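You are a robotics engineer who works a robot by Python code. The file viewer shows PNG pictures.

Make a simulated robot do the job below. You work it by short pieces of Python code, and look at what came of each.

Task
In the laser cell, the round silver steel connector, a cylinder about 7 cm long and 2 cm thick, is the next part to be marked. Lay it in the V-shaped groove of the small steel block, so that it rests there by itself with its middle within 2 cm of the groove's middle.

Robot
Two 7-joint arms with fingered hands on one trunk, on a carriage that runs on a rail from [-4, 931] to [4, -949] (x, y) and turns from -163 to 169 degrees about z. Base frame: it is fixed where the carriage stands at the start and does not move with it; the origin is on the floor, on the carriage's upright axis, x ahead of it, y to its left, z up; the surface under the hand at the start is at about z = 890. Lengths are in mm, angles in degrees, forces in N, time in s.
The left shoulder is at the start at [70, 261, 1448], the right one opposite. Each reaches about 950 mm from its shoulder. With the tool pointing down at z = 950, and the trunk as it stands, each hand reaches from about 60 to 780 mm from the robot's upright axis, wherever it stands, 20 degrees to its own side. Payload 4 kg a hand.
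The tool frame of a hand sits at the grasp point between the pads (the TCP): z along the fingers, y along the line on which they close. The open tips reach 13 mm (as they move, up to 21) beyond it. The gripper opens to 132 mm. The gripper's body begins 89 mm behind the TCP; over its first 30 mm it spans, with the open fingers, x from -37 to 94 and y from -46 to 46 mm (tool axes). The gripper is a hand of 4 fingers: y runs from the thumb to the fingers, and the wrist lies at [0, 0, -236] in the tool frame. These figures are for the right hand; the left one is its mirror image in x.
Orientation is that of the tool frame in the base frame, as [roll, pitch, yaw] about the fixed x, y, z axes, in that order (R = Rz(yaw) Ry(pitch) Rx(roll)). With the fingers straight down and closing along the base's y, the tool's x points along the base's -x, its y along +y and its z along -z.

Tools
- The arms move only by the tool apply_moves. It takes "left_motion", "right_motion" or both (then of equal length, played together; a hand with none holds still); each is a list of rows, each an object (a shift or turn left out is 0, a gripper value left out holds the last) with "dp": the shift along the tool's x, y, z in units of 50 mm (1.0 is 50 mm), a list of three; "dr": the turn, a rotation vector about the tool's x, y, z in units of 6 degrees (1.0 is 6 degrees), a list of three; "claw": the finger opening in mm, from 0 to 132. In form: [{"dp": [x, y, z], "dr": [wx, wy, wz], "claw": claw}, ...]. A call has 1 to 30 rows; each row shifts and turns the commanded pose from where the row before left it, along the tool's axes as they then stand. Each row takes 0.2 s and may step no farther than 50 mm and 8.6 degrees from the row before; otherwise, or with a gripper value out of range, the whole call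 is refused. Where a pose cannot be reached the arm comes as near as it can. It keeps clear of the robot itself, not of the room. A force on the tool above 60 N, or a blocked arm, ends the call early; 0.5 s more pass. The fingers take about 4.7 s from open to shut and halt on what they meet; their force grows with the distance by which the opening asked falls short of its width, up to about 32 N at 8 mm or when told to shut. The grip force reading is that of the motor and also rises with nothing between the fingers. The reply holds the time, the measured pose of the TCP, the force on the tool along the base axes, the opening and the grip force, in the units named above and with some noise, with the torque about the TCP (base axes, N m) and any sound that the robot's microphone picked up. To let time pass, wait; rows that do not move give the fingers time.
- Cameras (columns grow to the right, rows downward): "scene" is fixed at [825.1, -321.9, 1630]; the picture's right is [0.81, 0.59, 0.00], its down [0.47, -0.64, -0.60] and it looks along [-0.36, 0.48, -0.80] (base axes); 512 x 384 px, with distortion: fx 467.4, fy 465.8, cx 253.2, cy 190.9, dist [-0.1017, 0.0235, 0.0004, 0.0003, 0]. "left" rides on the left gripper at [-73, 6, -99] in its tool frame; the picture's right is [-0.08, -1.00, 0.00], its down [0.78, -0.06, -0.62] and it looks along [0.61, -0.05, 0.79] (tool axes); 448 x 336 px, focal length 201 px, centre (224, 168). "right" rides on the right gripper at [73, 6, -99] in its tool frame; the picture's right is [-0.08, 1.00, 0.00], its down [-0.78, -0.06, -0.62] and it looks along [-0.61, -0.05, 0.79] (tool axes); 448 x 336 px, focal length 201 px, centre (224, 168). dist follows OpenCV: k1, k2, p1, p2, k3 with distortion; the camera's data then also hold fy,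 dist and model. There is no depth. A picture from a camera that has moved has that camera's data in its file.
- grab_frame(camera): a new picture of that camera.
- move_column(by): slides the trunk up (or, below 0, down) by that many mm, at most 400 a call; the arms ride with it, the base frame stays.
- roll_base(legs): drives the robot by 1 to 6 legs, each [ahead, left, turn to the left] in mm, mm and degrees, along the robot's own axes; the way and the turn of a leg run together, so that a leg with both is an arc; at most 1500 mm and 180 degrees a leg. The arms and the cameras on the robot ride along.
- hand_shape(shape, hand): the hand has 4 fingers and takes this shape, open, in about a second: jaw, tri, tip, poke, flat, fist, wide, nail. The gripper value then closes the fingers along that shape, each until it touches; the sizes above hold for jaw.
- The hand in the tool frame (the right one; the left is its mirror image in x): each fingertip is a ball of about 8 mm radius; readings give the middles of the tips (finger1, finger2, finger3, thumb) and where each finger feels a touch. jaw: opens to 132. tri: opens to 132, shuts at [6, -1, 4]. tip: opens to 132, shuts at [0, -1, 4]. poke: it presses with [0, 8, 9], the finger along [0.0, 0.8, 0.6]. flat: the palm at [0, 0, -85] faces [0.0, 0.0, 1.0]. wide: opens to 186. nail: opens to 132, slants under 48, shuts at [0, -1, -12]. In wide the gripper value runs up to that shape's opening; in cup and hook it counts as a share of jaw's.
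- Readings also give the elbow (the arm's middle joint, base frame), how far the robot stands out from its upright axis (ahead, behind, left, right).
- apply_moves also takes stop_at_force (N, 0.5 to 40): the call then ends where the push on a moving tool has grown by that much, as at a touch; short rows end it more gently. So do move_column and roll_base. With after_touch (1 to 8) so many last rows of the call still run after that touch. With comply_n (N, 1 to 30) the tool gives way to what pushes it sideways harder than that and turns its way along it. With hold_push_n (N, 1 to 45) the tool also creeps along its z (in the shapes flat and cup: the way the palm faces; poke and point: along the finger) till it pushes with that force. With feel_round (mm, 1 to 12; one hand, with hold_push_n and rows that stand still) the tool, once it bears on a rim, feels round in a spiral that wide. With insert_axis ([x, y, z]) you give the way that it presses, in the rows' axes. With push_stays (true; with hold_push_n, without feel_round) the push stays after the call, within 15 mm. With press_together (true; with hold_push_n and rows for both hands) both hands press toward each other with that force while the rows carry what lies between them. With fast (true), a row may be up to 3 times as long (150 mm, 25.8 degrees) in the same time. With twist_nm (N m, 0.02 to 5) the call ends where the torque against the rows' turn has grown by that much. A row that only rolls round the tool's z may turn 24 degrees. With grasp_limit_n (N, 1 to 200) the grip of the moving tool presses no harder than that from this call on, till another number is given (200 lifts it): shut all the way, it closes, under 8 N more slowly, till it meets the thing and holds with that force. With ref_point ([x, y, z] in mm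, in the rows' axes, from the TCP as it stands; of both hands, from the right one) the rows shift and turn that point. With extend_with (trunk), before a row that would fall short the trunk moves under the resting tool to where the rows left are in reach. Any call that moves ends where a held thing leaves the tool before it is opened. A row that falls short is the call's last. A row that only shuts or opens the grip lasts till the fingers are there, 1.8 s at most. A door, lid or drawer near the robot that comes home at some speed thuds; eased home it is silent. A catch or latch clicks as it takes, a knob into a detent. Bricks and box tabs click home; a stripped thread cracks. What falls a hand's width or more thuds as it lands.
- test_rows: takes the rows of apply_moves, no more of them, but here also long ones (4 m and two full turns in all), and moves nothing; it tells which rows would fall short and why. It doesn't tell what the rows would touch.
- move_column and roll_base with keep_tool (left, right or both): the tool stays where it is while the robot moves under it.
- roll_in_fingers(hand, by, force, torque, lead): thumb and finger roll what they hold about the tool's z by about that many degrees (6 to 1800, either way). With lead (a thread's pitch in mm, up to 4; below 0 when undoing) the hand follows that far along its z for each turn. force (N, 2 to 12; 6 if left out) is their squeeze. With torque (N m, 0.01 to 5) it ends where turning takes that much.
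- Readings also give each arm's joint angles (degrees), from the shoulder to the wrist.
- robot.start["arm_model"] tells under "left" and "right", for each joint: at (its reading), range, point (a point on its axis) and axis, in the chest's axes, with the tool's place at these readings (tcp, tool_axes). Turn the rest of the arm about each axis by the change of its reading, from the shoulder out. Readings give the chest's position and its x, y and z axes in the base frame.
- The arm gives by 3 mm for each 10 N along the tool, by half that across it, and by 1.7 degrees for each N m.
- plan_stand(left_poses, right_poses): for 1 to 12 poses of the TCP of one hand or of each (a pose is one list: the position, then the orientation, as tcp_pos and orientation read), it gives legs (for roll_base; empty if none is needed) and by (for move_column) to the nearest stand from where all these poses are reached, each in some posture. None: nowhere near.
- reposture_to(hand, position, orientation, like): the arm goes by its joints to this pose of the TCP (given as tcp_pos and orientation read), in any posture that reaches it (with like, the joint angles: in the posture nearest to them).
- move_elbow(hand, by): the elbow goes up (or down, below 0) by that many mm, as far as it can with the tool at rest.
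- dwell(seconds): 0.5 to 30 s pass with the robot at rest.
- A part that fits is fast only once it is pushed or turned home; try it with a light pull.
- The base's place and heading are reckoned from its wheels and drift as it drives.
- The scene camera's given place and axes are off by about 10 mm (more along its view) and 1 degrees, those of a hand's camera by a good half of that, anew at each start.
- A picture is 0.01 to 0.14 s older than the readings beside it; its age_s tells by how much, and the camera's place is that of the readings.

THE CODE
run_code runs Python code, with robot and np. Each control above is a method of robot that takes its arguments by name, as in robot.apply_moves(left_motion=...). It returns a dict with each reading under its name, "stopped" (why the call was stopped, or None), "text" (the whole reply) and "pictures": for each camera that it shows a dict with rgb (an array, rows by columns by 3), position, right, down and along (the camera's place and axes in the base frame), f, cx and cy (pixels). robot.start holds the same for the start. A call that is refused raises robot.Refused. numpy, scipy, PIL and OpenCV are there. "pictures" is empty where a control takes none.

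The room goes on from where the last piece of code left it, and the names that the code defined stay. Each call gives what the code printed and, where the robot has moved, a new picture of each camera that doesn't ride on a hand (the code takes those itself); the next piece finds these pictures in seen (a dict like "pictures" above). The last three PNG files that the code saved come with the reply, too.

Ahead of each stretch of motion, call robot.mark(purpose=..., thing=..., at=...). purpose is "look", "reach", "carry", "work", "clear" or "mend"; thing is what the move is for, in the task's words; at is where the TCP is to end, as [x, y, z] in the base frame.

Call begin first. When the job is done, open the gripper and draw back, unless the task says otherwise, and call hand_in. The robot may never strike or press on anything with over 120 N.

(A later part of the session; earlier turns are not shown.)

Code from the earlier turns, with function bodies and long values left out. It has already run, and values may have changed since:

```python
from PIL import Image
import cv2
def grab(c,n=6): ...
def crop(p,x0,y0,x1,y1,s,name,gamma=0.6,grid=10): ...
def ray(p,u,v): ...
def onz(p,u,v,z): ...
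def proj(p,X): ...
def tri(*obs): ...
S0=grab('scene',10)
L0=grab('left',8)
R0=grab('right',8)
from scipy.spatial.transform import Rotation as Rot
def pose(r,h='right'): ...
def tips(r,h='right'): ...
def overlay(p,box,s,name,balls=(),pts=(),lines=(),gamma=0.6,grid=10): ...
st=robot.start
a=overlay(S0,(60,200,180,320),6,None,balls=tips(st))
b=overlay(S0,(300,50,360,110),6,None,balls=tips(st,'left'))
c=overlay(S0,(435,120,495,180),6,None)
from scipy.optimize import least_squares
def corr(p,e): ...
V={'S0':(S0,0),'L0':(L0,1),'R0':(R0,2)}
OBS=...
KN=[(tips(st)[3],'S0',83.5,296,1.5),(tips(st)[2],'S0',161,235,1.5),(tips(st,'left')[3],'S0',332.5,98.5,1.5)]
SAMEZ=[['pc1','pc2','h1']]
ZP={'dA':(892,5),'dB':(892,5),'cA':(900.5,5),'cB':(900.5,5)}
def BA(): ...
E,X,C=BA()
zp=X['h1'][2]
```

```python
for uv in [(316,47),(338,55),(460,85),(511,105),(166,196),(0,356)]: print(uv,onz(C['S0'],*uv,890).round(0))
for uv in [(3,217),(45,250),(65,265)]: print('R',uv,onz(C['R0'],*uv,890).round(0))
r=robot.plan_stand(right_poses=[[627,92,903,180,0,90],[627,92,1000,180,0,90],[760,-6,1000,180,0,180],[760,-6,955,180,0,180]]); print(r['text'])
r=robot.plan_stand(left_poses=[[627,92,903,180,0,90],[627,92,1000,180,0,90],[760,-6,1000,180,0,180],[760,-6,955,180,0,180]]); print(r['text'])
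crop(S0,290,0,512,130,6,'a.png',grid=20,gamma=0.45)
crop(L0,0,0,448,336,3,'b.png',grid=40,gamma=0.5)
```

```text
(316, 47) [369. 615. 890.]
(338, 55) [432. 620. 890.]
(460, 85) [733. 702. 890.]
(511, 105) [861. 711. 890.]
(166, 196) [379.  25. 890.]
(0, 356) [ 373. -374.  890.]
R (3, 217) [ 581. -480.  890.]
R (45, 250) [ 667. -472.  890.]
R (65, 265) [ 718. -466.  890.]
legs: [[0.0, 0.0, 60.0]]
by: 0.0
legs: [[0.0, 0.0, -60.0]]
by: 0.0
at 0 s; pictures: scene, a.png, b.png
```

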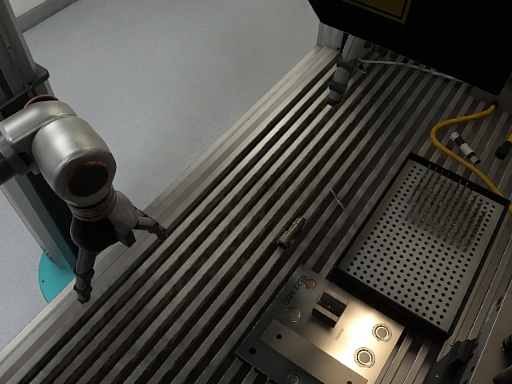

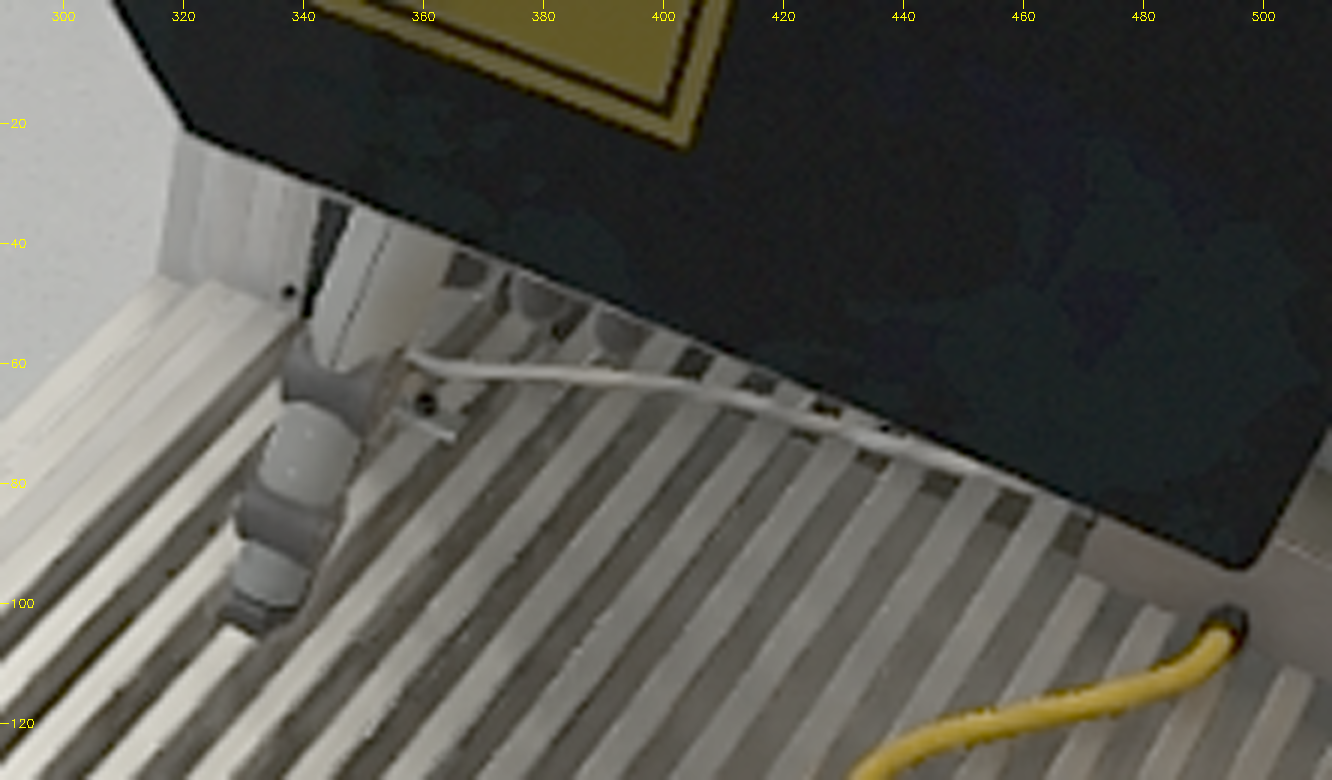

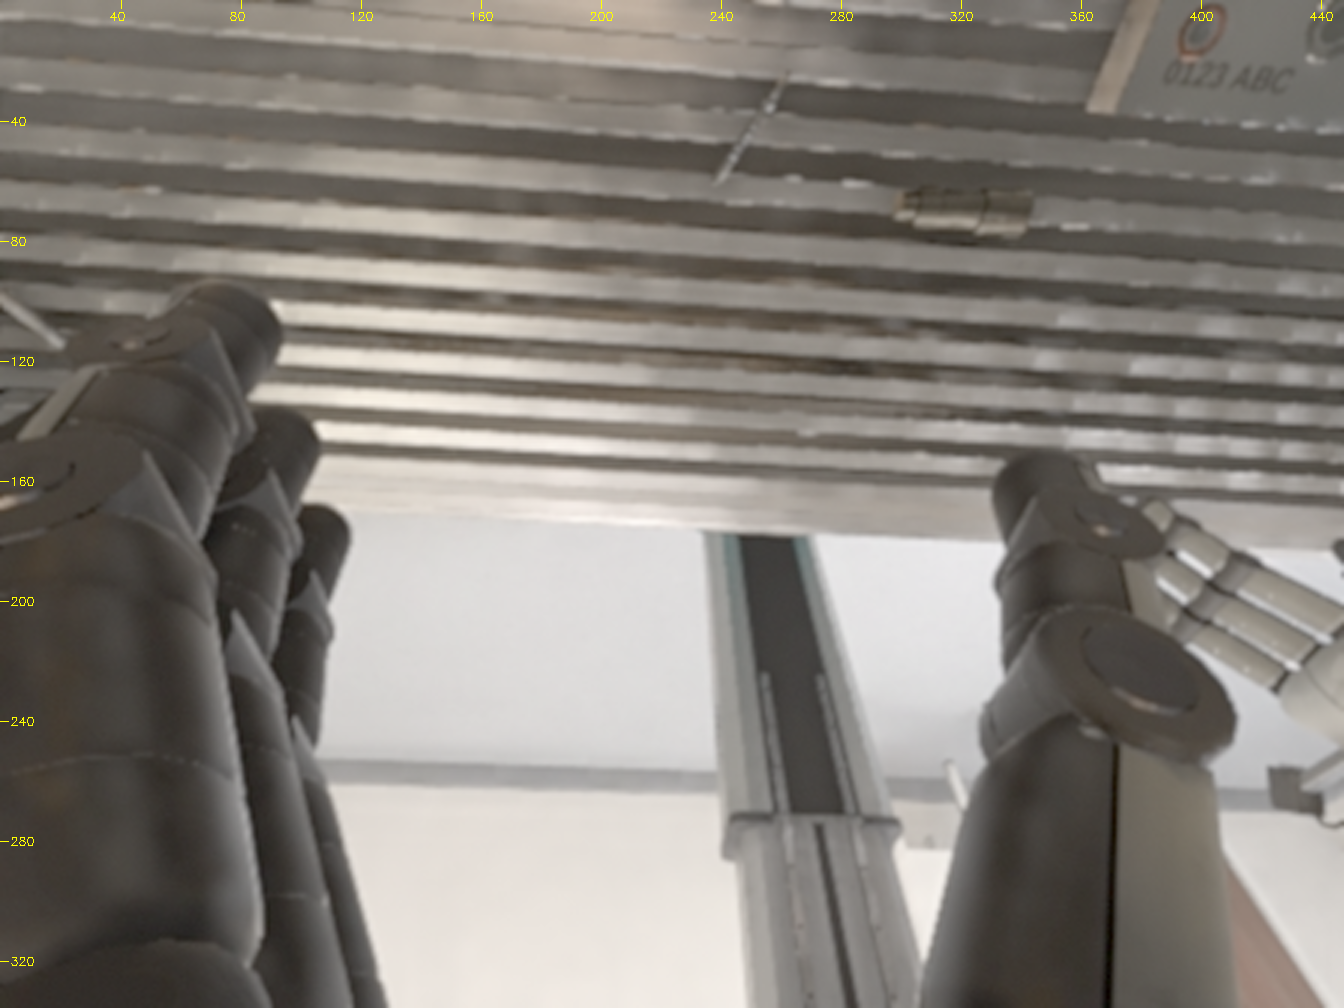

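```python
robot.mark(purpose='reach',thing='steel connector',at=[627,90,905])
r=robot.roll_base(legs=[[0,0,24]]); print(r['text'])
r1=r
R1=grab('right');S1=grab('scene');L1=grab('left')
crop(R1,0,0,448,336,3,'a.png',grid=20)
crop(L1,0,0,448,336,3,'b.png',grid=20)
```

```text
t: 2.1
left_tcp_pos: [626.9, 239.9, 1185.8]
left_orientation: [-179.9, 0.0, -179.5]
left_wrist_force: [-0.1, 0.2, -0.1]
left_torque: [0.03, -0.01, -0.01]
left_width: 131.8
left_finger_force: 0.0
left_shape: jaw
left_fingertips: [[-22.8, 73.8, 5.3], [-0.7, 74.4, 5.3], [23.3, 74.1, 4.7], [0.1, -75.5, 4.0]]
left_joint angles: [84.6, 36.8, -85.1, 74.2, -94.6, 90.5, -52.8]
left_elbow: [383.4, 462.4, 1420.2]
right_tcp_pos: [459.4, -151.1, 988.4]
right_orientation: [180.0, -0.1, -179.5]
right_wrist_force: [0.2, 0.8, -0.6]
right_torque: [-0.01, 0.01, -0.03]
right_width: 131.5
right_finger_force: 0.0
right_shape: jaw
right_fingertips: [[22.7, 74.1, 4.7], [-0.5, 73.7, 5.0], [-22.4, 74.7, 4.8], [0.1, -75.2, 3.7]]
right_joint angles: [37.8, 34.0, -69.1, 118.3, 47.5, -98.1, -17.0]
right_elbow: [281.6, -442.8, 1200.7]
trunk travel left (down, up): [-926.0, 14.0]
robot x, y, heading: [-1.2, 4.1, 0.3]
stands out: [729.0, 219.0, 1142.0, 1159.0]
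chest position: [-0.4, -0.2, 1447.9]
chest axes: [[1.0, 0.0089, 0.0], [-0.0089, 1.0, 0.0], [0.0, 0.0, 1.0]]
stops so far: 1
stopped in leg 1: the robot was blocked (the scanner: something stands in an arm's way); the commanded pose is now the measured one
at 2 s; pictures: scene, a.png, b.png
```

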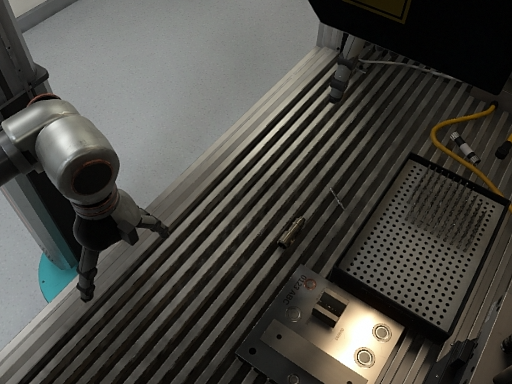

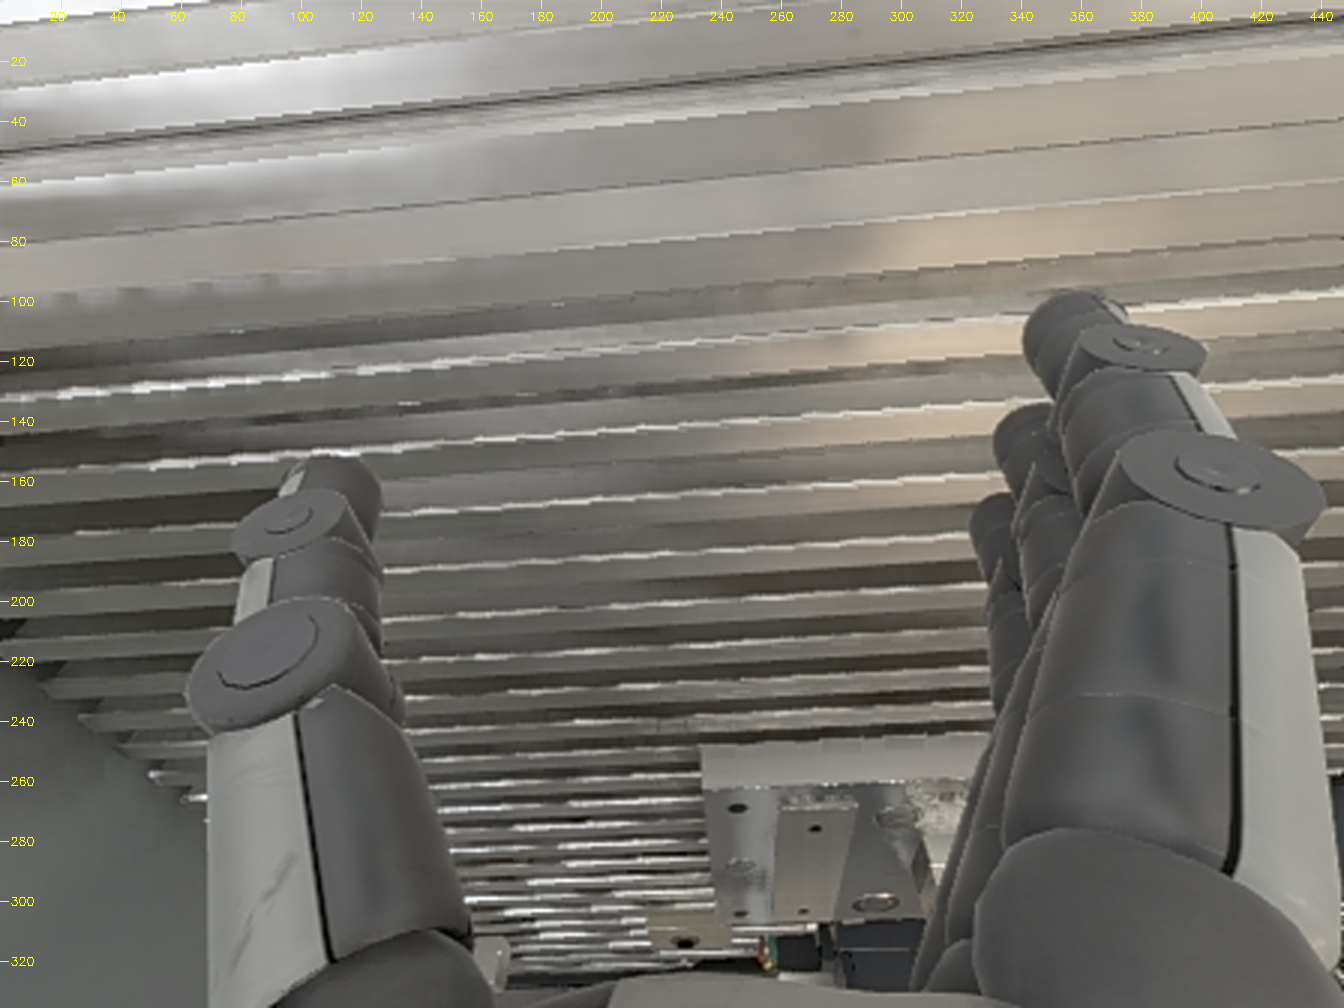

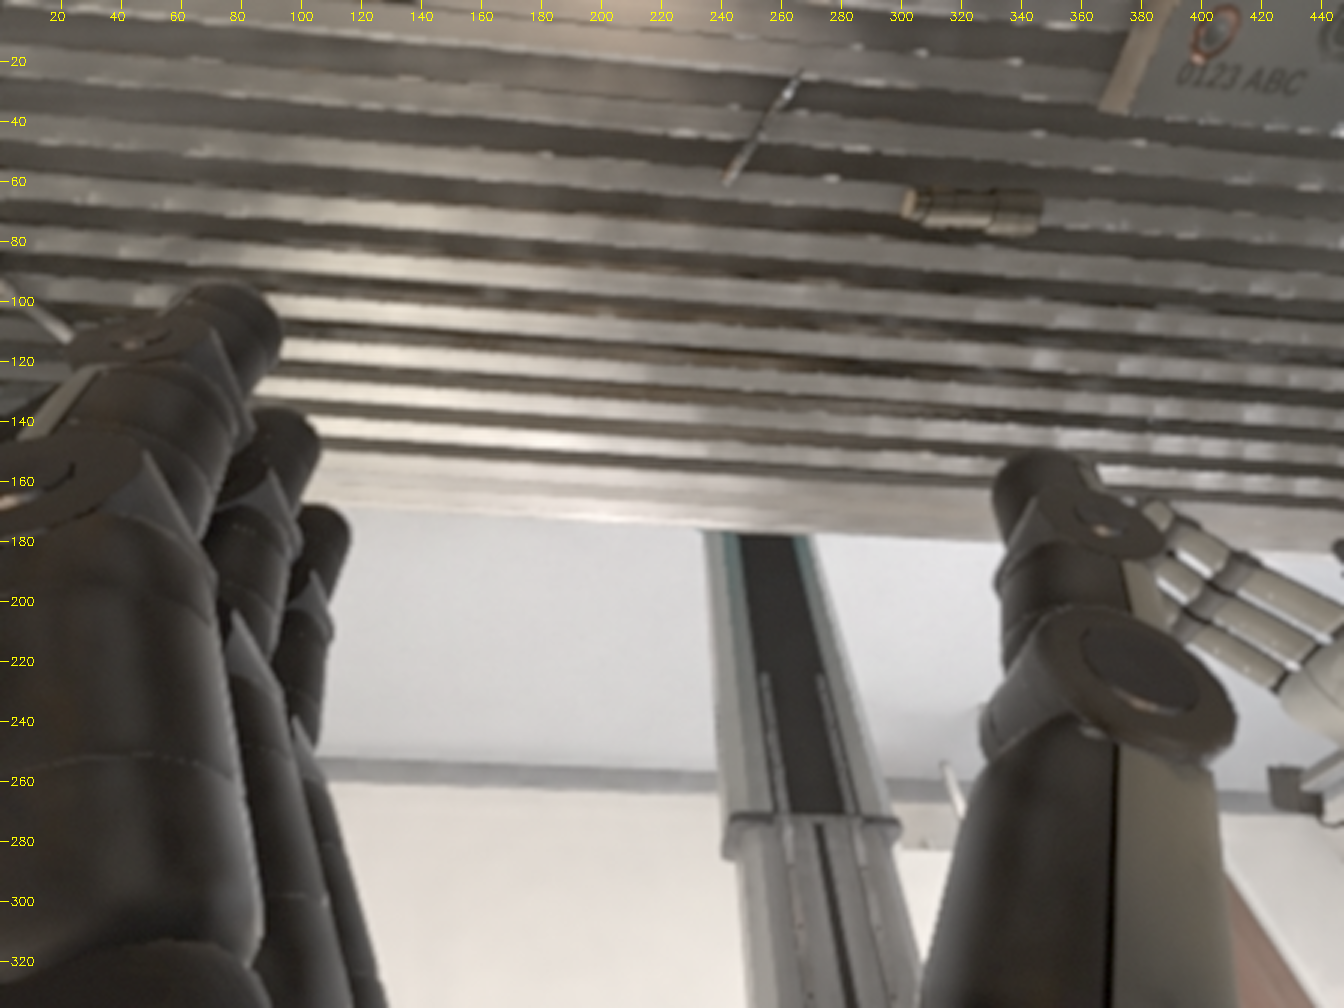

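```python
from scipy.spatial.transform import Slerp
def Rdown(yaw): return Rot.from_euler('xyz',[180,0,yaw],degrees=True).as_matrix()
def mkrows(t,R,poses,claw=None):
    rows=[]
    for i,(t2,R2) in enumerate(poses):
        row={'dp':(R.T@(np.array(t2)-t)/50).tolist(),'dr':(np.degrees(Rot.from_matrix(R.T@R2).as_rotvec())/6).tolist()}
        if claw is not None: row['claw']=float(claw[i] if hasattr(claw,'__len__') else claw)
        rows.append(row); t,R=np.array(t2,float),R2
    return rows
def bez(P,s):
    P=[np.array(p,float) for p in P]
    while len(P)>1: P=[a*(1-s)+b*s for a,b in zip(P,P[1:])]
    return P[0]
def path(t,R,ctrl,R2,n,r0=0,r1=1,ease=0.5):
    sl=Slerp([0,1],Rot.from_matrix([R,R2])); out=[]
    for i in range(1,n+1):
        u=i/n; s=(1-ease)*u+ease*(3*u*u-2*u**3)
        out.append((bez([t]+list(ctrl),s),sl(np.clip((s-r0)/(r1-r0),0,1)).as_matrix()))
    return out
def show(r,h='left'):
    for k in r:
        if k.startswith(h) or k in('t','stopped','robot x, y, heading','chest position') or 'sound' in k: print(k,r[k])
t,R=pose(r1,'left')
rows=mkrows(t,R,path(t,R,[[620,238,1010],[627,100,985]],Rdown(270),15),claw=56)
print(robot.test_rows(left_motion=rows)['text'])
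```

```text
every row is in reach
left fingertips at the last pose, as now bent (base frame): [[553.0, 122.0, 979.0], [553.0, 99.0, 979.0], [553.0, 76.0, 979.0], [703.0, 99.0, 980.0]]
at 2 s; pictures: scene
```

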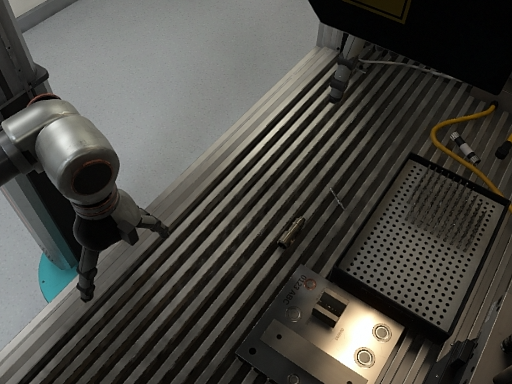

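```python
robot.mark(purpose='reach',thing='steel connector',at=[627,90,905])
r2=robot.apply_moves(left_motion=rows); show(r2)
cmd=(np.array([627,100,985.]),Rdown(270))
L2=grab('left');S2=grab('scene')
crop(L2,0,0,448,336,3,'a.png',grid=20)
overlay(corr(S2,E[0]),(230,110,390,270),6,'b.png',balls=tips(r2,'left'))
```

```text
stopped None
t 5.5
left_tcp_pos [624.9, 98.2, 983.8]
left_orientation [179.7, 0.0, -90.2]
left_wrist_force [-0.8, 0.1, 0.7]
left_torque [0.02, -0.02, 0.0]
left_width 55.8
left_finger_force 0.0
left_shape jaw
left_fingertips [[-22.8, 35.9, 4.8], [0.2, 36.7, 4.3], [23.6, 36.2, 5.0], [0.4, -38.4, 3.2]]
left_joint angles [67.4, 15.1, -85.8, 54.9, -107.0, 76.4, 40.4]
left_elbow [407.7, 334.6, 1309.4]
left joints allow a turn about the tool's z of [210.0, -130.0]
robot x, y, heading [-1.2, 4.1, 0.3]
chest position [0.6, -0.7, 1447.2]
at 5 s; pictures: scene, a.png, b.png
```

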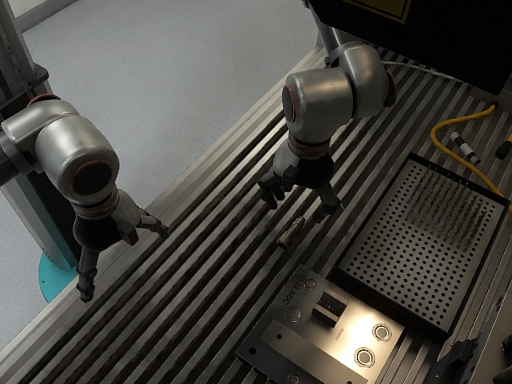

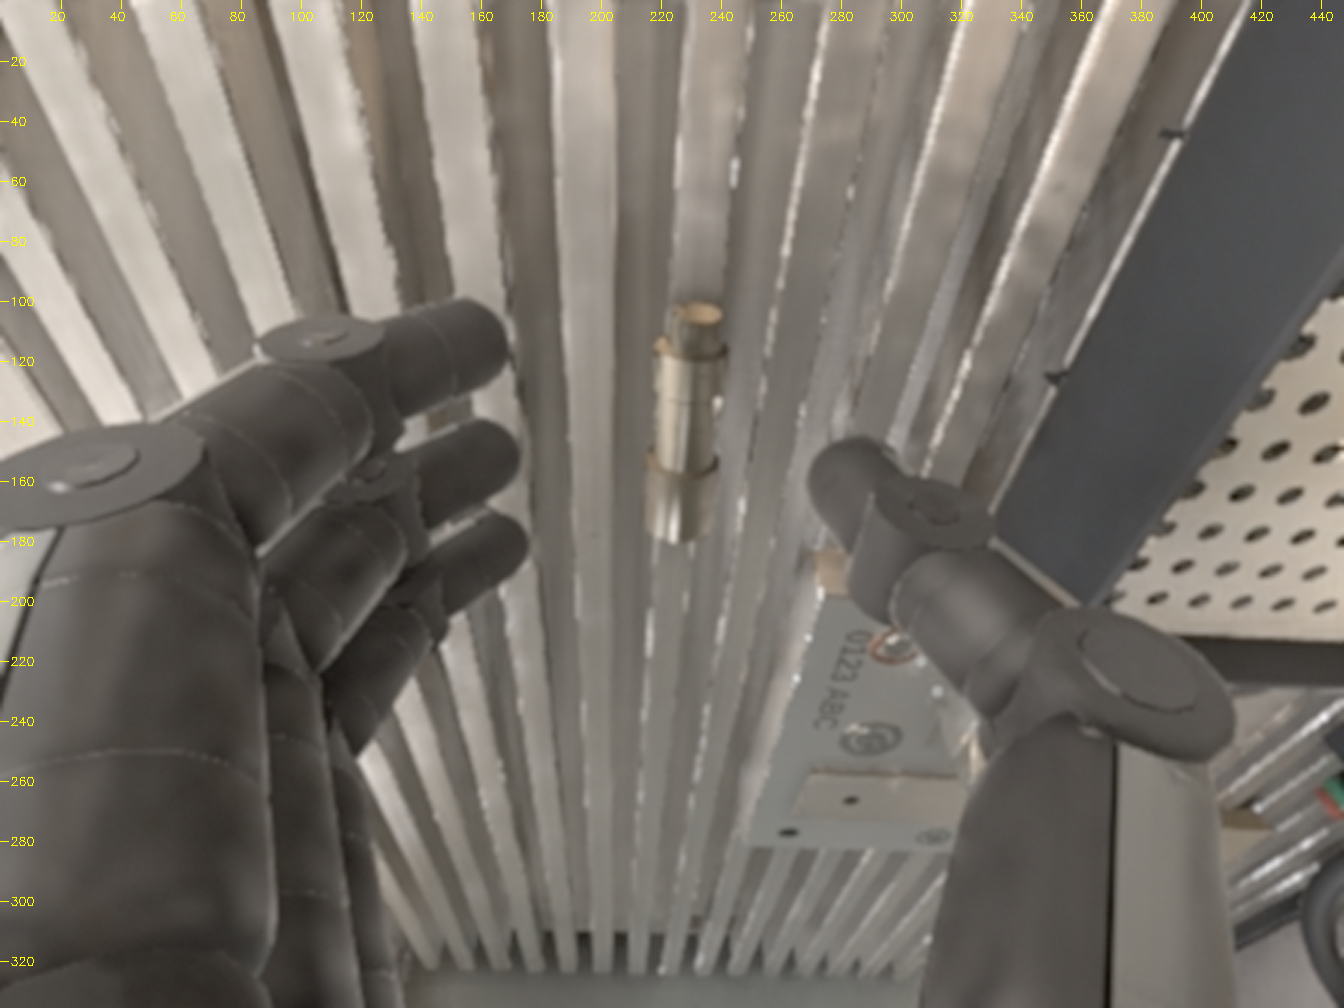

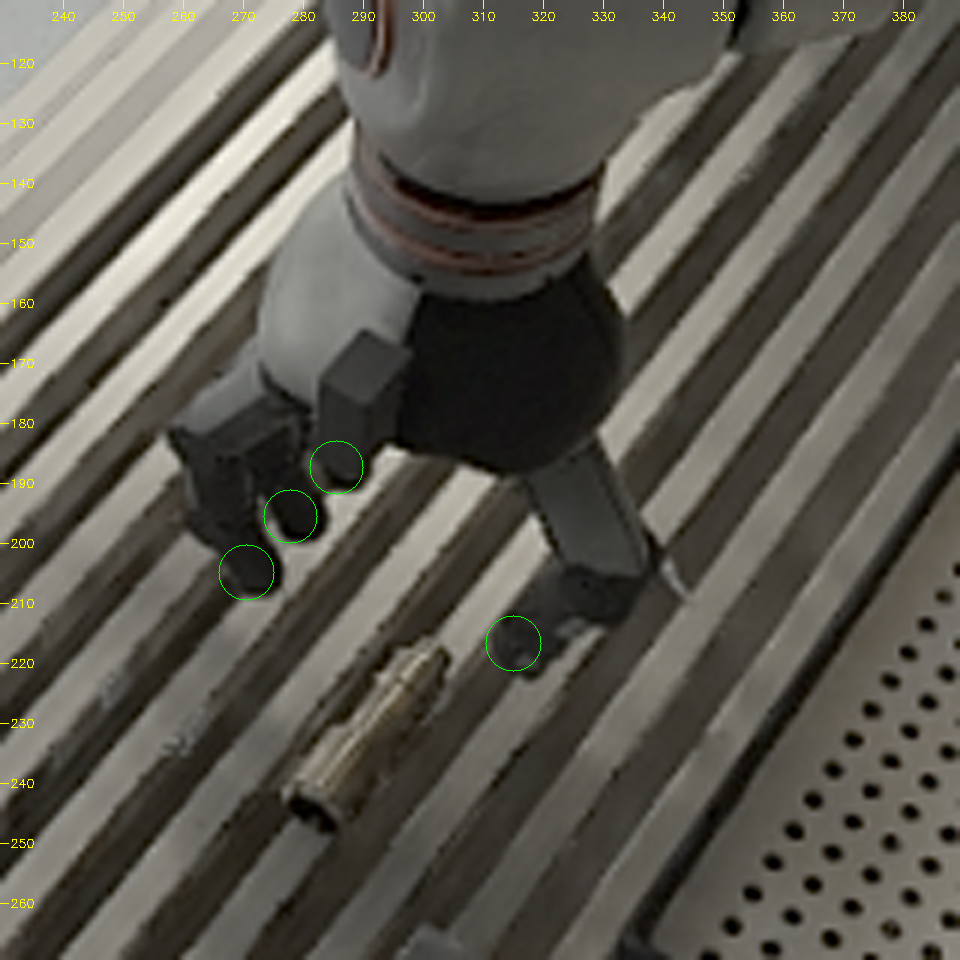

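```python
crop(L2,195,90,265,190,10,'a.png')
crop(L2,240,175,340,295,9,'b.png')
crop(L2,340,180,448,336,6,'c.png')
```

```text
at 5 s; pictures: a.png, b.png, c.png
```

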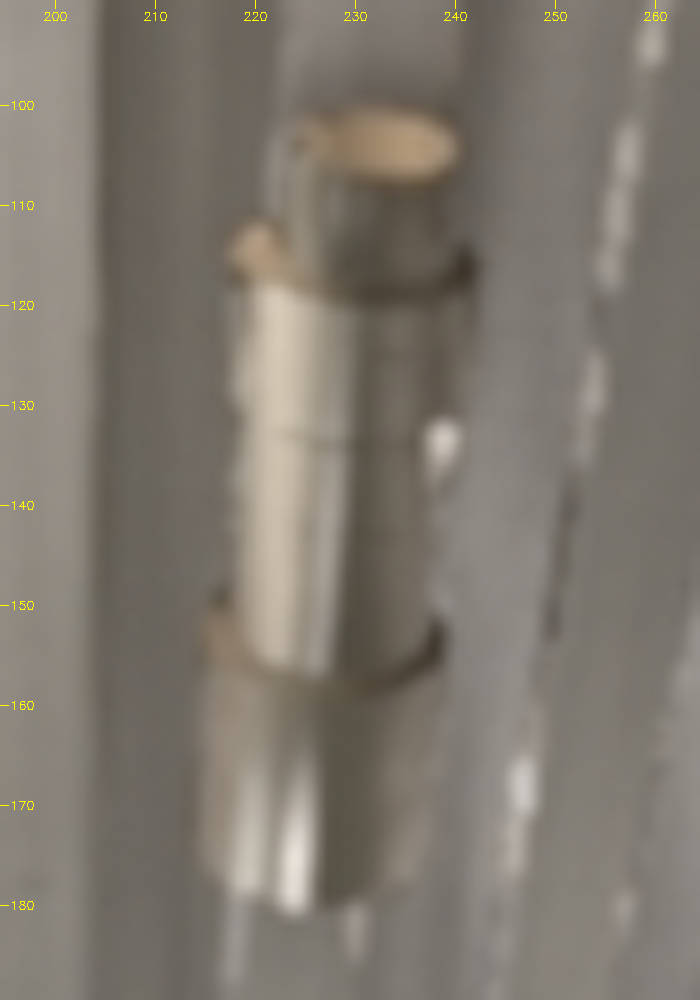

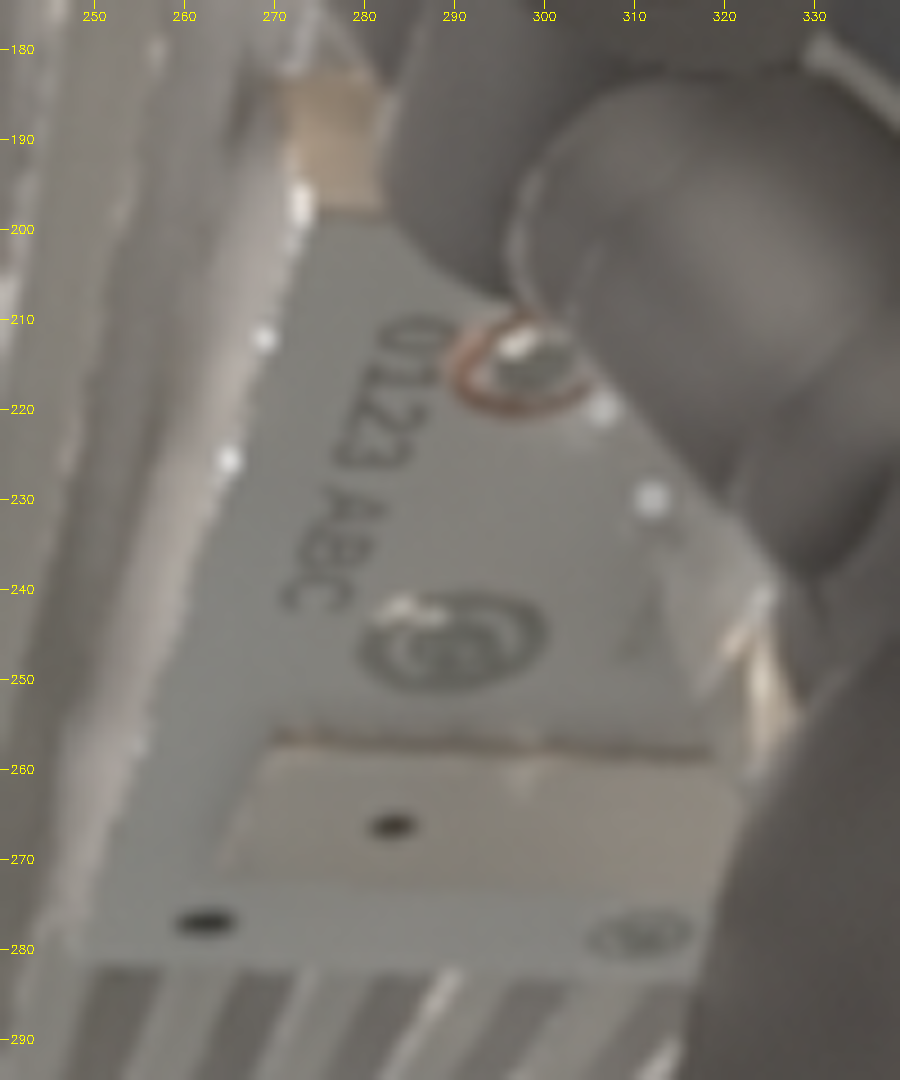

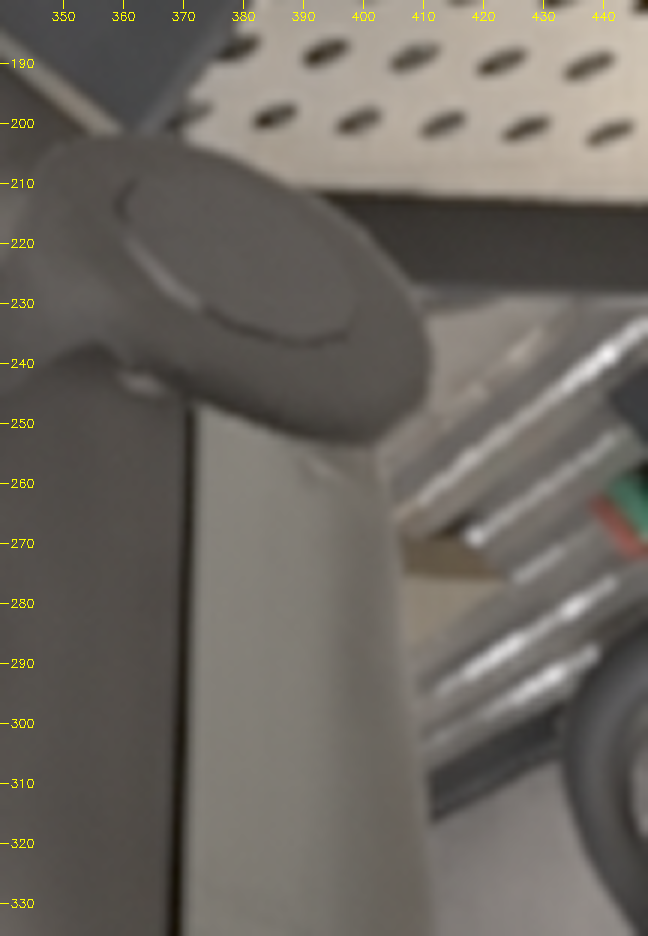

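```python
V['L2']=(L2,1)
for n,uv in dict(washer=(298.3,214.8),pc1=(273.8,198.3),h1=(262.3,277),h2=(283.2,266.3),pc2=(248,281.5),screw=(310.7,278.3),ring1=(289.7,245.8),cB=(231.2,103.7),cA=(225.3,174.5)).items(): OBS[n].append(('L2',)+uv)
OBS['pcb']=[('L0',361.7,36.7),('L2',269.5,182.5)]
T2=tips(r2,'left')
KN+=[(T2[2],'S0',271.5,204.5,1),(T2[1],'S0',279,195.5,1),(T2[0],'S0',286.3,187,1),(T2[3],'S0',315.5,216.7,1)]
KN+=[(T2[0],'L2',154,114,2),(T2[1],'L2',160,152,2),(T2[2],'L2',164.5,181,2)]
ZP={'dA':(892,8),'dB':(892,8)}
E,X,C=BA()
print([proj(C['L2'],p).round(1) for p in T2])
for n,(u1,u2,v) in dict(thin=(222,240.3,104),mid=(217.5,242,115),mid2=(218,238,148),thick=(215,239.3,153)).items():
    a,b=onz(C['L2'],u1,v,903),onz(C['L2'],u2,v,903); print(n,((a+b)/2).round(1),np.linalg.norm(a-b).round(1))
```

```text
cost 16.011397530797886 116
[[ 3.66 -2.59  2.9  -0.27  0.74  0.39]
 [ 1.16  1.54  7.25  0.   -0.35  0.18]
 [-1.76  2.77 -1.34 -0.25 -0.15  0.29]]
washer [712.1   4.2 942.1] [1.1 1.2 1.4] [0.2, 0.5, 0.6]
pc1 [680.3  26.7 942.9] [0.9 1.1 1.5] [0.5, 0.2, 0.3]
cA [632.3  43.9 931.9] [0.8 1.1 1.5] [0.4, 1.1, 0.4]
cB [631.5 111.4 928.5] [0.8 0.8 1.8] [0.1, 0.6, 0.2]
dA [634.9 207.4 921. ] [1.7 1.1 3.3] [1.0, 0.5]
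dB [684.1 179.  922.2] [1.3 1.  2.8] [0.5, 0.3]
h1 [ 700.4 -137.9  943. ] [1.4 1.5 1.5] [0.2, 0.0, 0.3]
h2 [720.6 -97.9 945.9] [1.3 1.4 1.5] [0.1, 0.1, 0.1]
pc2 [ 681.5 -154.6  943. ] [1.5 1.5 1.5] [0.1, 0.2, 0.2]
screw [ 772.3 -137.1  942.9] [1.6 1.7 1.7] [0.3, 0.5, 0.2]
h3 [840.8 -96.7 945.3] [1.8 1.9 2.3] [0.0, 0.0]
ring2 [840.8 -49.7 941.9] [1.7 1.8 2.3] [0.2, 0.3]
ring1 [718.3 -54.  942.4] [1.2 1.4 1.5] [0.2, 0.2, 0.1]
pcb [679.2  29.1 922.5] [1.1 1.9 2.6] [0.1, 0.0]
[array([153.7, 114.5]), array([157.6, 151.8]), array([163.2, 180.8]), array([283.5, 161. ])]
thin [632.9 101.7 903. ] 16.2
mid [632.5  91.4 903. ] 22.5
mid2 [633.8  55.8 903. ] 20.6
thick [633.5  49.6 903. ] 25.4
at 5 s; pictures: none, as the robot has not moved
```

```python
ZP={}
E,X,C=BA()
zc=931
for n,(u1,u2,v) in dict(thin=(222,240.3,104),mid=(217.5,242,115),mid2=(218,238,148),thick=(215,239.3,153),end=(214,236.8,174.5)).items():
    a,b=onz(C['L2'],u1,v,zc),onz(C['L2'],u2,v,zc); print(n,((a+b)/2).round(1),np.linalg.norm(a-b).round(1))
zp=X['h1'][2]
print([onz(C['S0'],u,v,zp).round(1) for u,v in [(311.3,313.5),(332.8,327.6)]])
for z in (960,965,970,975):
    print(z,[onz(C['S0'],u,v,z).round(1) for u,v in [(312.7,307.3),(335.5,321.5),(348.7,300),(326.3,286.8)]],[onz(C['S0'],u,v,z).round(1) for u,v in [(316,302.7),(338.7,316.8),(346,305),(323.7,291.2)]])
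for z in (960,970,980): print('tray',[onz(C['S0'],u,v,z).round(1) for u,v in [(333.5,266),(449,334)]],onz(C['L2'],430,229,z).round(1))
```

```text
cost 10.155833605989073 114
[[ 2.74 -1.05  2.36 -0.14  0.8   0.34]
 [ 1.24  1.57  7.06 -0.01 -0.35  0.17]
 [-1.79  2.9  -1.5  -0.26 -0.15  0.28]]
washer [712.2   4.3 942.3] [1.1 1.2 1.4] [0.2, 0.5, 0.6]
pc1 [680.4  26.7 943.1] [0.9 1.1 1.5] [0.4, 0.2, 0.3]
cA [632.4  44.  932.2] [0.8 1.1 1.5] [0.4, 1.2, 0.4]
cB [631.5 111.6 929. ] [0.8 0.8 1.9] [0.1, 0.5, 0.2]
dA [635.3 207.3 922.8] [1.7 1.1 3.4] [0.9, 0.6]
dB [684.2 179.1 923.5] [1.3 1.  2.7] [0.5, 0.3]
h1 [ 700.6 -137.9  943.2] [1.4 1.5 1.5] [0.2, 0.0, 0.3]
h2 [720.7 -97.9 946.1] [1.3 1.4 1.5] [0.1, 0.1, 0.1]
pc2 [ 681.6 -154.6  943.2] [1.5 1.5 1.5] [0.1, 0.2, 0.2]
screw [ 772.4 -137.1  943.1] [1.6 1.7 1.7] [0.3, 0.5, 0.2]
h3 [840.9 -96.7 945.5] [1.7 1.8 2.3] [0.0, 0.0]
ring2 [840.9 -49.7 942.1] [1.7 1.8 2.3] [0.2, 0.3]
ring1 [718.4 -54.  942.6] [1.2 1.4 1.5] [0.2, 0.2, 0.1]
pcb [679.3  29.2 922.7] [1.1 1.9 2.6] [0.1, 0.1]
thin [631.4 112.  931. ] 13.7
mid [631.2 103.3 931. ] 18.9
mid2 [632.3  73.3 931. ] 17.3
thick [631.9  68.1 931. ] 21.4
end [632.2  43.4 931. ] 21.8
[array([741.4, -37.4, 943.2]), array([780.2, -37.8, 943.2])]
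960 [array([740. , -34.6, 960. ]), array([779.8, -34.1, 960. ]), array([779.1,   7.8, 960. ]), array([739.5,   7. , 960. ])] [array([740.2, -25.2, 960. ]), array([780. , -24.9, 960. ]), array([779.7,  -1.8, 960. ]), array([740. ,  -1.9, 960. ])]
965 [array([740.7, -36.7, 965. ]), array([780.1, -36.3, 965. ]), array([779.4,   5.3, 965. ]), array([740.1,   4.5, 965. ])] [array([740.8, -27.4, 965. ]), array([780.4, -27.1, 965. ]), array([780. ,  -4.2, 965. ]), array([740.6,  -4.2, 965. ])]
970 [array([741.3, -38.8, 970. ]), array([780.5, -38.4, 970. ]), array([779.8,   2.9, 970. ]), array([740.8,   2.1, 970. ])] [array([741.5, -29.6, 970. ]), array([780.7, -29.3, 970. ]), array([780.4,  -6.6, 970. ]), array([741.3,  -6.6, 970. ])]
975 [array([741.9, -40.9, 975. ]), array([780.8, -40.5, 975. ]), array([780.1,   0.5, 975. ]), array([741.4,  -0.3, 975. ])] [array([742.1, -31.8, 975. ]), array([781. , -31.5, 975. ]), array([780.7,  -8.9, 975. ]), array([741.9,  -9. , 975. ])]
tray [array([730.4,  45.3, 960. ]), array([930. ,  46.4, 960. ])] [833.1  14.2 960. ]
tray [array([731.8,  39.9, 970. ]), array([928.4,  40.9, 970. ])] [815.4  27.  970. ]
tray [array([733.2,  34.4, 980. ]), array([926.8,  35.5, 980. ])] [797.8  39.8 980. ]
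at 5 s; pictures: none, as the robot has not moved
```

```python
robot.mark(purpose='reach',thing='steel connector',at=[631,76,937])
r3=robot.roll_base(legs=[[0,0,-24]],keep_tool='both'); print(r3['text'])
L3=grab('left');S3=grab('scene')
overlay(corr(L3,E[1]),(0,0,448,336),3,'a.png',pts=list(X.values()),grid=20)
```

```text
t: 9.3
left_tcp_pos: [625.9, 95.8, 983.1]
left_orientation: [180.0, 0.1, -90.5]
left_wrist_force: [-0.1, 0.4, 0.7]
left_torque: [0.02, 0.01, -0.05]
left_width: 55.8
left_finger_force: 0.1
left_shape: jaw
left_fingertips: [[-22.8, 35.9, 4.8], [0.2, 36.7, 4.3], [23.6, 36.2, 5.0], [0.4, -38.4, 3.2]]
left_joint angles: [61.4, 52.6, -83.6, 83.9, -105.9, 71.9, 56.2]
left_elbow: [484.3, 375.0, 1330.0]
right_tcp_pos: [460.0, -153.4, 987.9]
right_orientation: [-179.9, -0.3, -179.9]
right_wrist_force: [-0.2, -0.1, -0.2]
right_torque: [0.01, 0.0, 0.03]
right_width: 131.5
right_finger_force: 0.1
right_shape: jaw
right_fingertips: [[22.7, 74.1, 4.7], [-0.5, 73.7, 5.0], [-22.4, 74.7, 4.8], [0.1, -75.2, 3.7]]
right_joint angles: [47.9, 6.1, -79.4, 95.2, 48.7, -97.5, -31.5]
right_elbow: [212.1, -388.9, 1203.5]
trunk travel left (down, up): [-926.0, 14.0]
robot x, y, heading: [1.6, 0.1, -24.0]
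stands out: [622.0, 577.0, 1092.0, 1108.0]
chest position: [-0.9, 0.2, 1448.4]
chest axes: [[0.915, -0.4034, 0.0001], [0.4034, 0.915, -0.0001], [-0.0001, 0.0001, 1.0]]
stops so far: 1
at 9 s; pictures: scene, a.png
```

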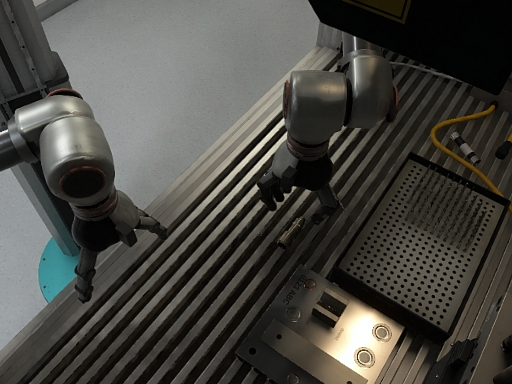

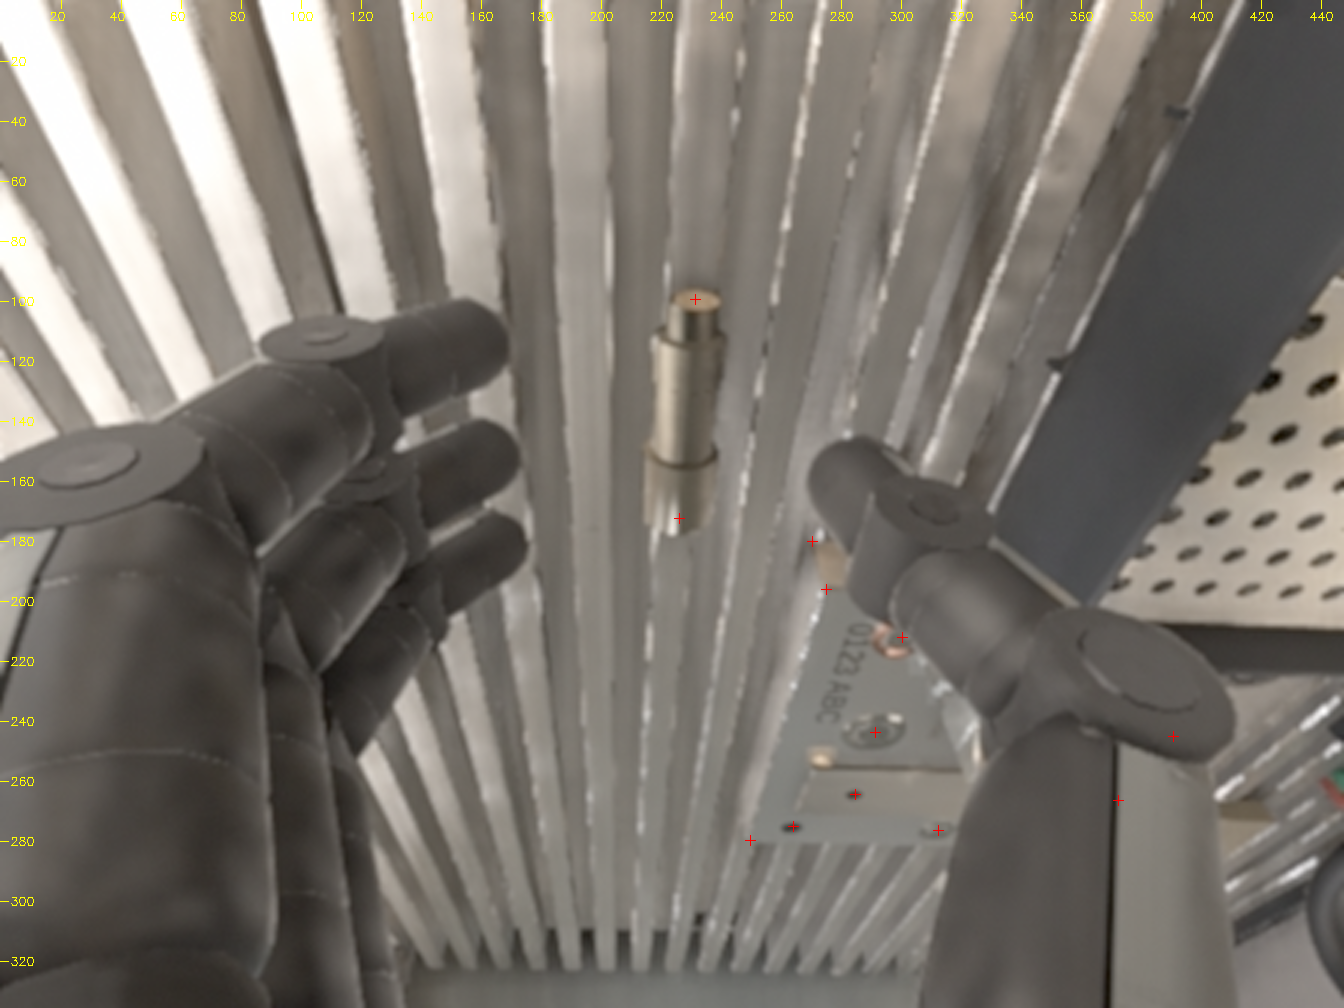

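```python
t,R=pose(r3,'left')
G=np.array([631,76,937.5]);RG=Rdown(270.3)
ps=path(t,R,[[631,76,968],G],RG,7)
ps2=path(G,RG,[[631,76,1030],[680,20,1025],[760,-16,1010]],Rdown(180),16)+[(np.array([760,-16,978.]),Rdown(180))]
tx=robot.test_rows(left_motion=mkrows(t,R,ps+ps2))['text'];print(tx)
r4=robot.apply_moves(left_motion=mkrows(t,R,ps,claw=38),stop_at_force=5); show(r4)
L4=grab('left');S4=grab('scene')
overlay(corr(L4,E[1]),(100,40,350,260),4,'a.png',pts=list(X.values()),balls=tips(r4,'left'),grid=20)
overlay(corr(S4,E[0]),(250,180,340,270),10,'b.png',balls=tips(r4,'left'))
```

```text
every row is in reach
left fingertips at the last pose, as now bent (base frame): [[784.0, 20.0, 974.0], [761.0, 20.0, 974.0], [738.0, 20.0, 974.0], [761.0, -54.0, 975.0]]
stopped None
t 11.8
left_tcp_pos [629.9, 75.0, 938.5]
left_orientation [179.9, 0.1, -89.9]
left_wrist_force [-1.1, 0.6, -0.4]
left_torque [0.0, 0.01, -0.04]
left_width 39.0
left_finger_force 0.1
left_shape jaw
left_fingertips [[-22.9, 27.3, 5.0], [0.6, 26.9, 5.2], [22.9, 26.4, 5.0], [0.5, -29.2, 2.5]]
left_joint angles [58.5, 47.0, -84.1, 76.5, -107.4, 68.6, 55.5]
left_elbow [487.7, 344.6, 1304.3]
left joints allow a turn about the tool's z of [230.0, -120.0]
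robot x, y, heading [1.6, 0.1, -24.0]
chest position [-0.8, 0.1, 1448.4]
at 12 s; pictures: scene, a.png, b.png
```

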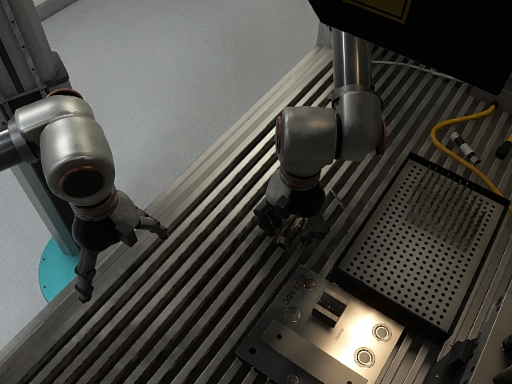

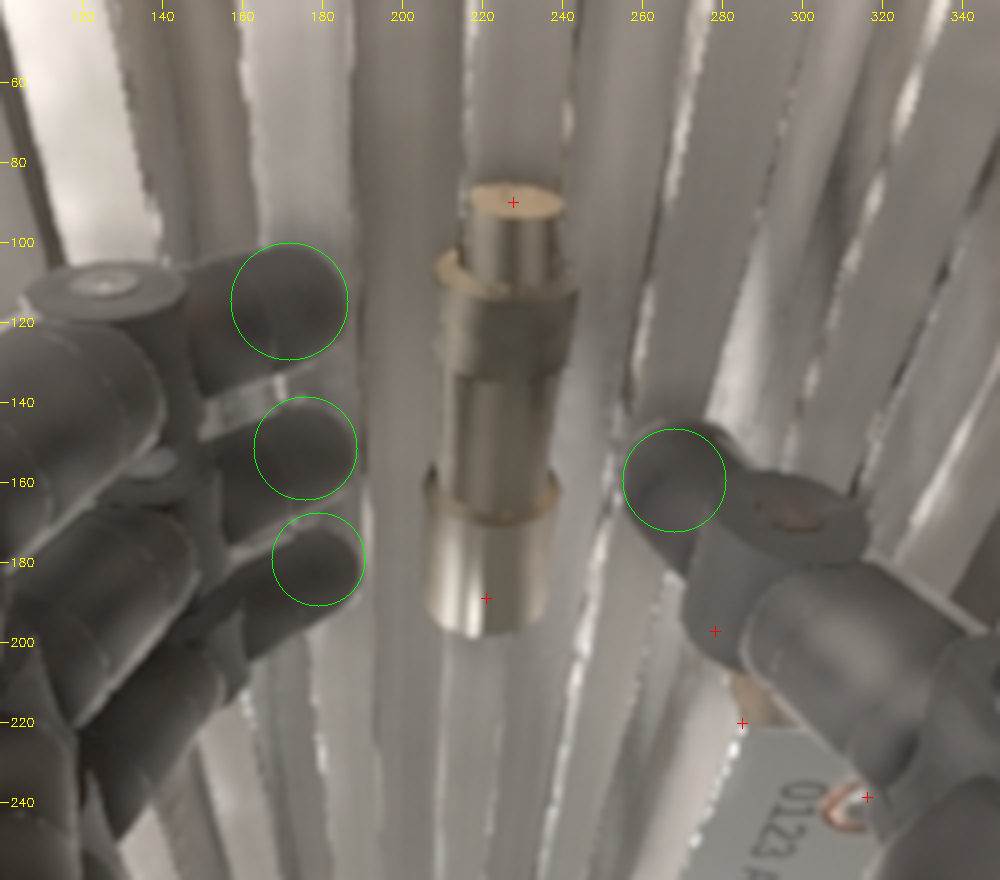

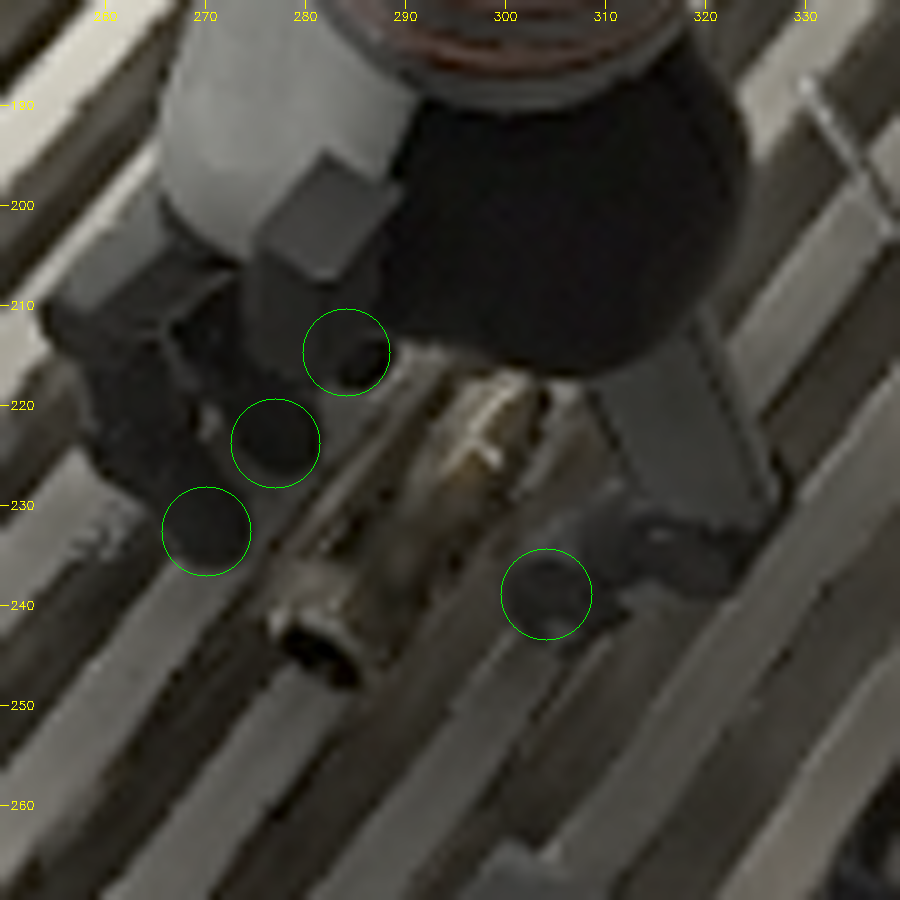

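```python
rows=[{'dp':[-1.5/50,0,2.5/50],'claw':28},{'claw':8},{},{}]
r5=robot.apply_moves(left_motion=rows,grasp_limit_n=14); show(r5)
L5=grab('left');S5=grab('scene')
overlay(corr(L5,E[1]),(100,40,350,260),4,'a.png',pts=list(X.values()),balls=tips(r5,'left'),grid=20)
overlay(corr(S5,E[0]),(250,180,340,270),10,'b.png',balls=tips(r5,'left'),pts=[X['cA'],X['cB']])
```

```text
stopped None
t 13.2
left_tcp_pos [630.1, 76.9, 936.4]
left_orientation [179.9, 0.1, -89.9]
left_wrist_force [-0.2, 1.0, -0.3]
left_mean force [-0.19, 0.27, -0.29]
left_torque [0.01, -0.02, -0.01]
left_width 20.3
left_finger_force 13.7
left_shape jaw
left_fingertips [[-23.3, 16.8, 5.5], [-0.4, 15.8, 4.8], [23.1, 16.2, 5.2], [0.0, -18.5, 2.8]]
left_touch [[-22.8, 9.2, 5.6], [0.2, 10.0, 5.6], [22.4, 9.4, 6.3], [-0.2, -12.0, 5.2]]
left_joint angles [58.2, 47.1, -84.1, 76.3, -107.4, 68.2, 55.3]
left_elbow [487.1, 345.4, 1304.9]
left joints allow a turn about the tool's z of [230.0, -120.0]
robot x, y, heading [1.6, 0.1, -24.0]
chest position [-0.8, -0.0, 1448.4]
at 13 s; pictures: scene, a.png, b.png
```

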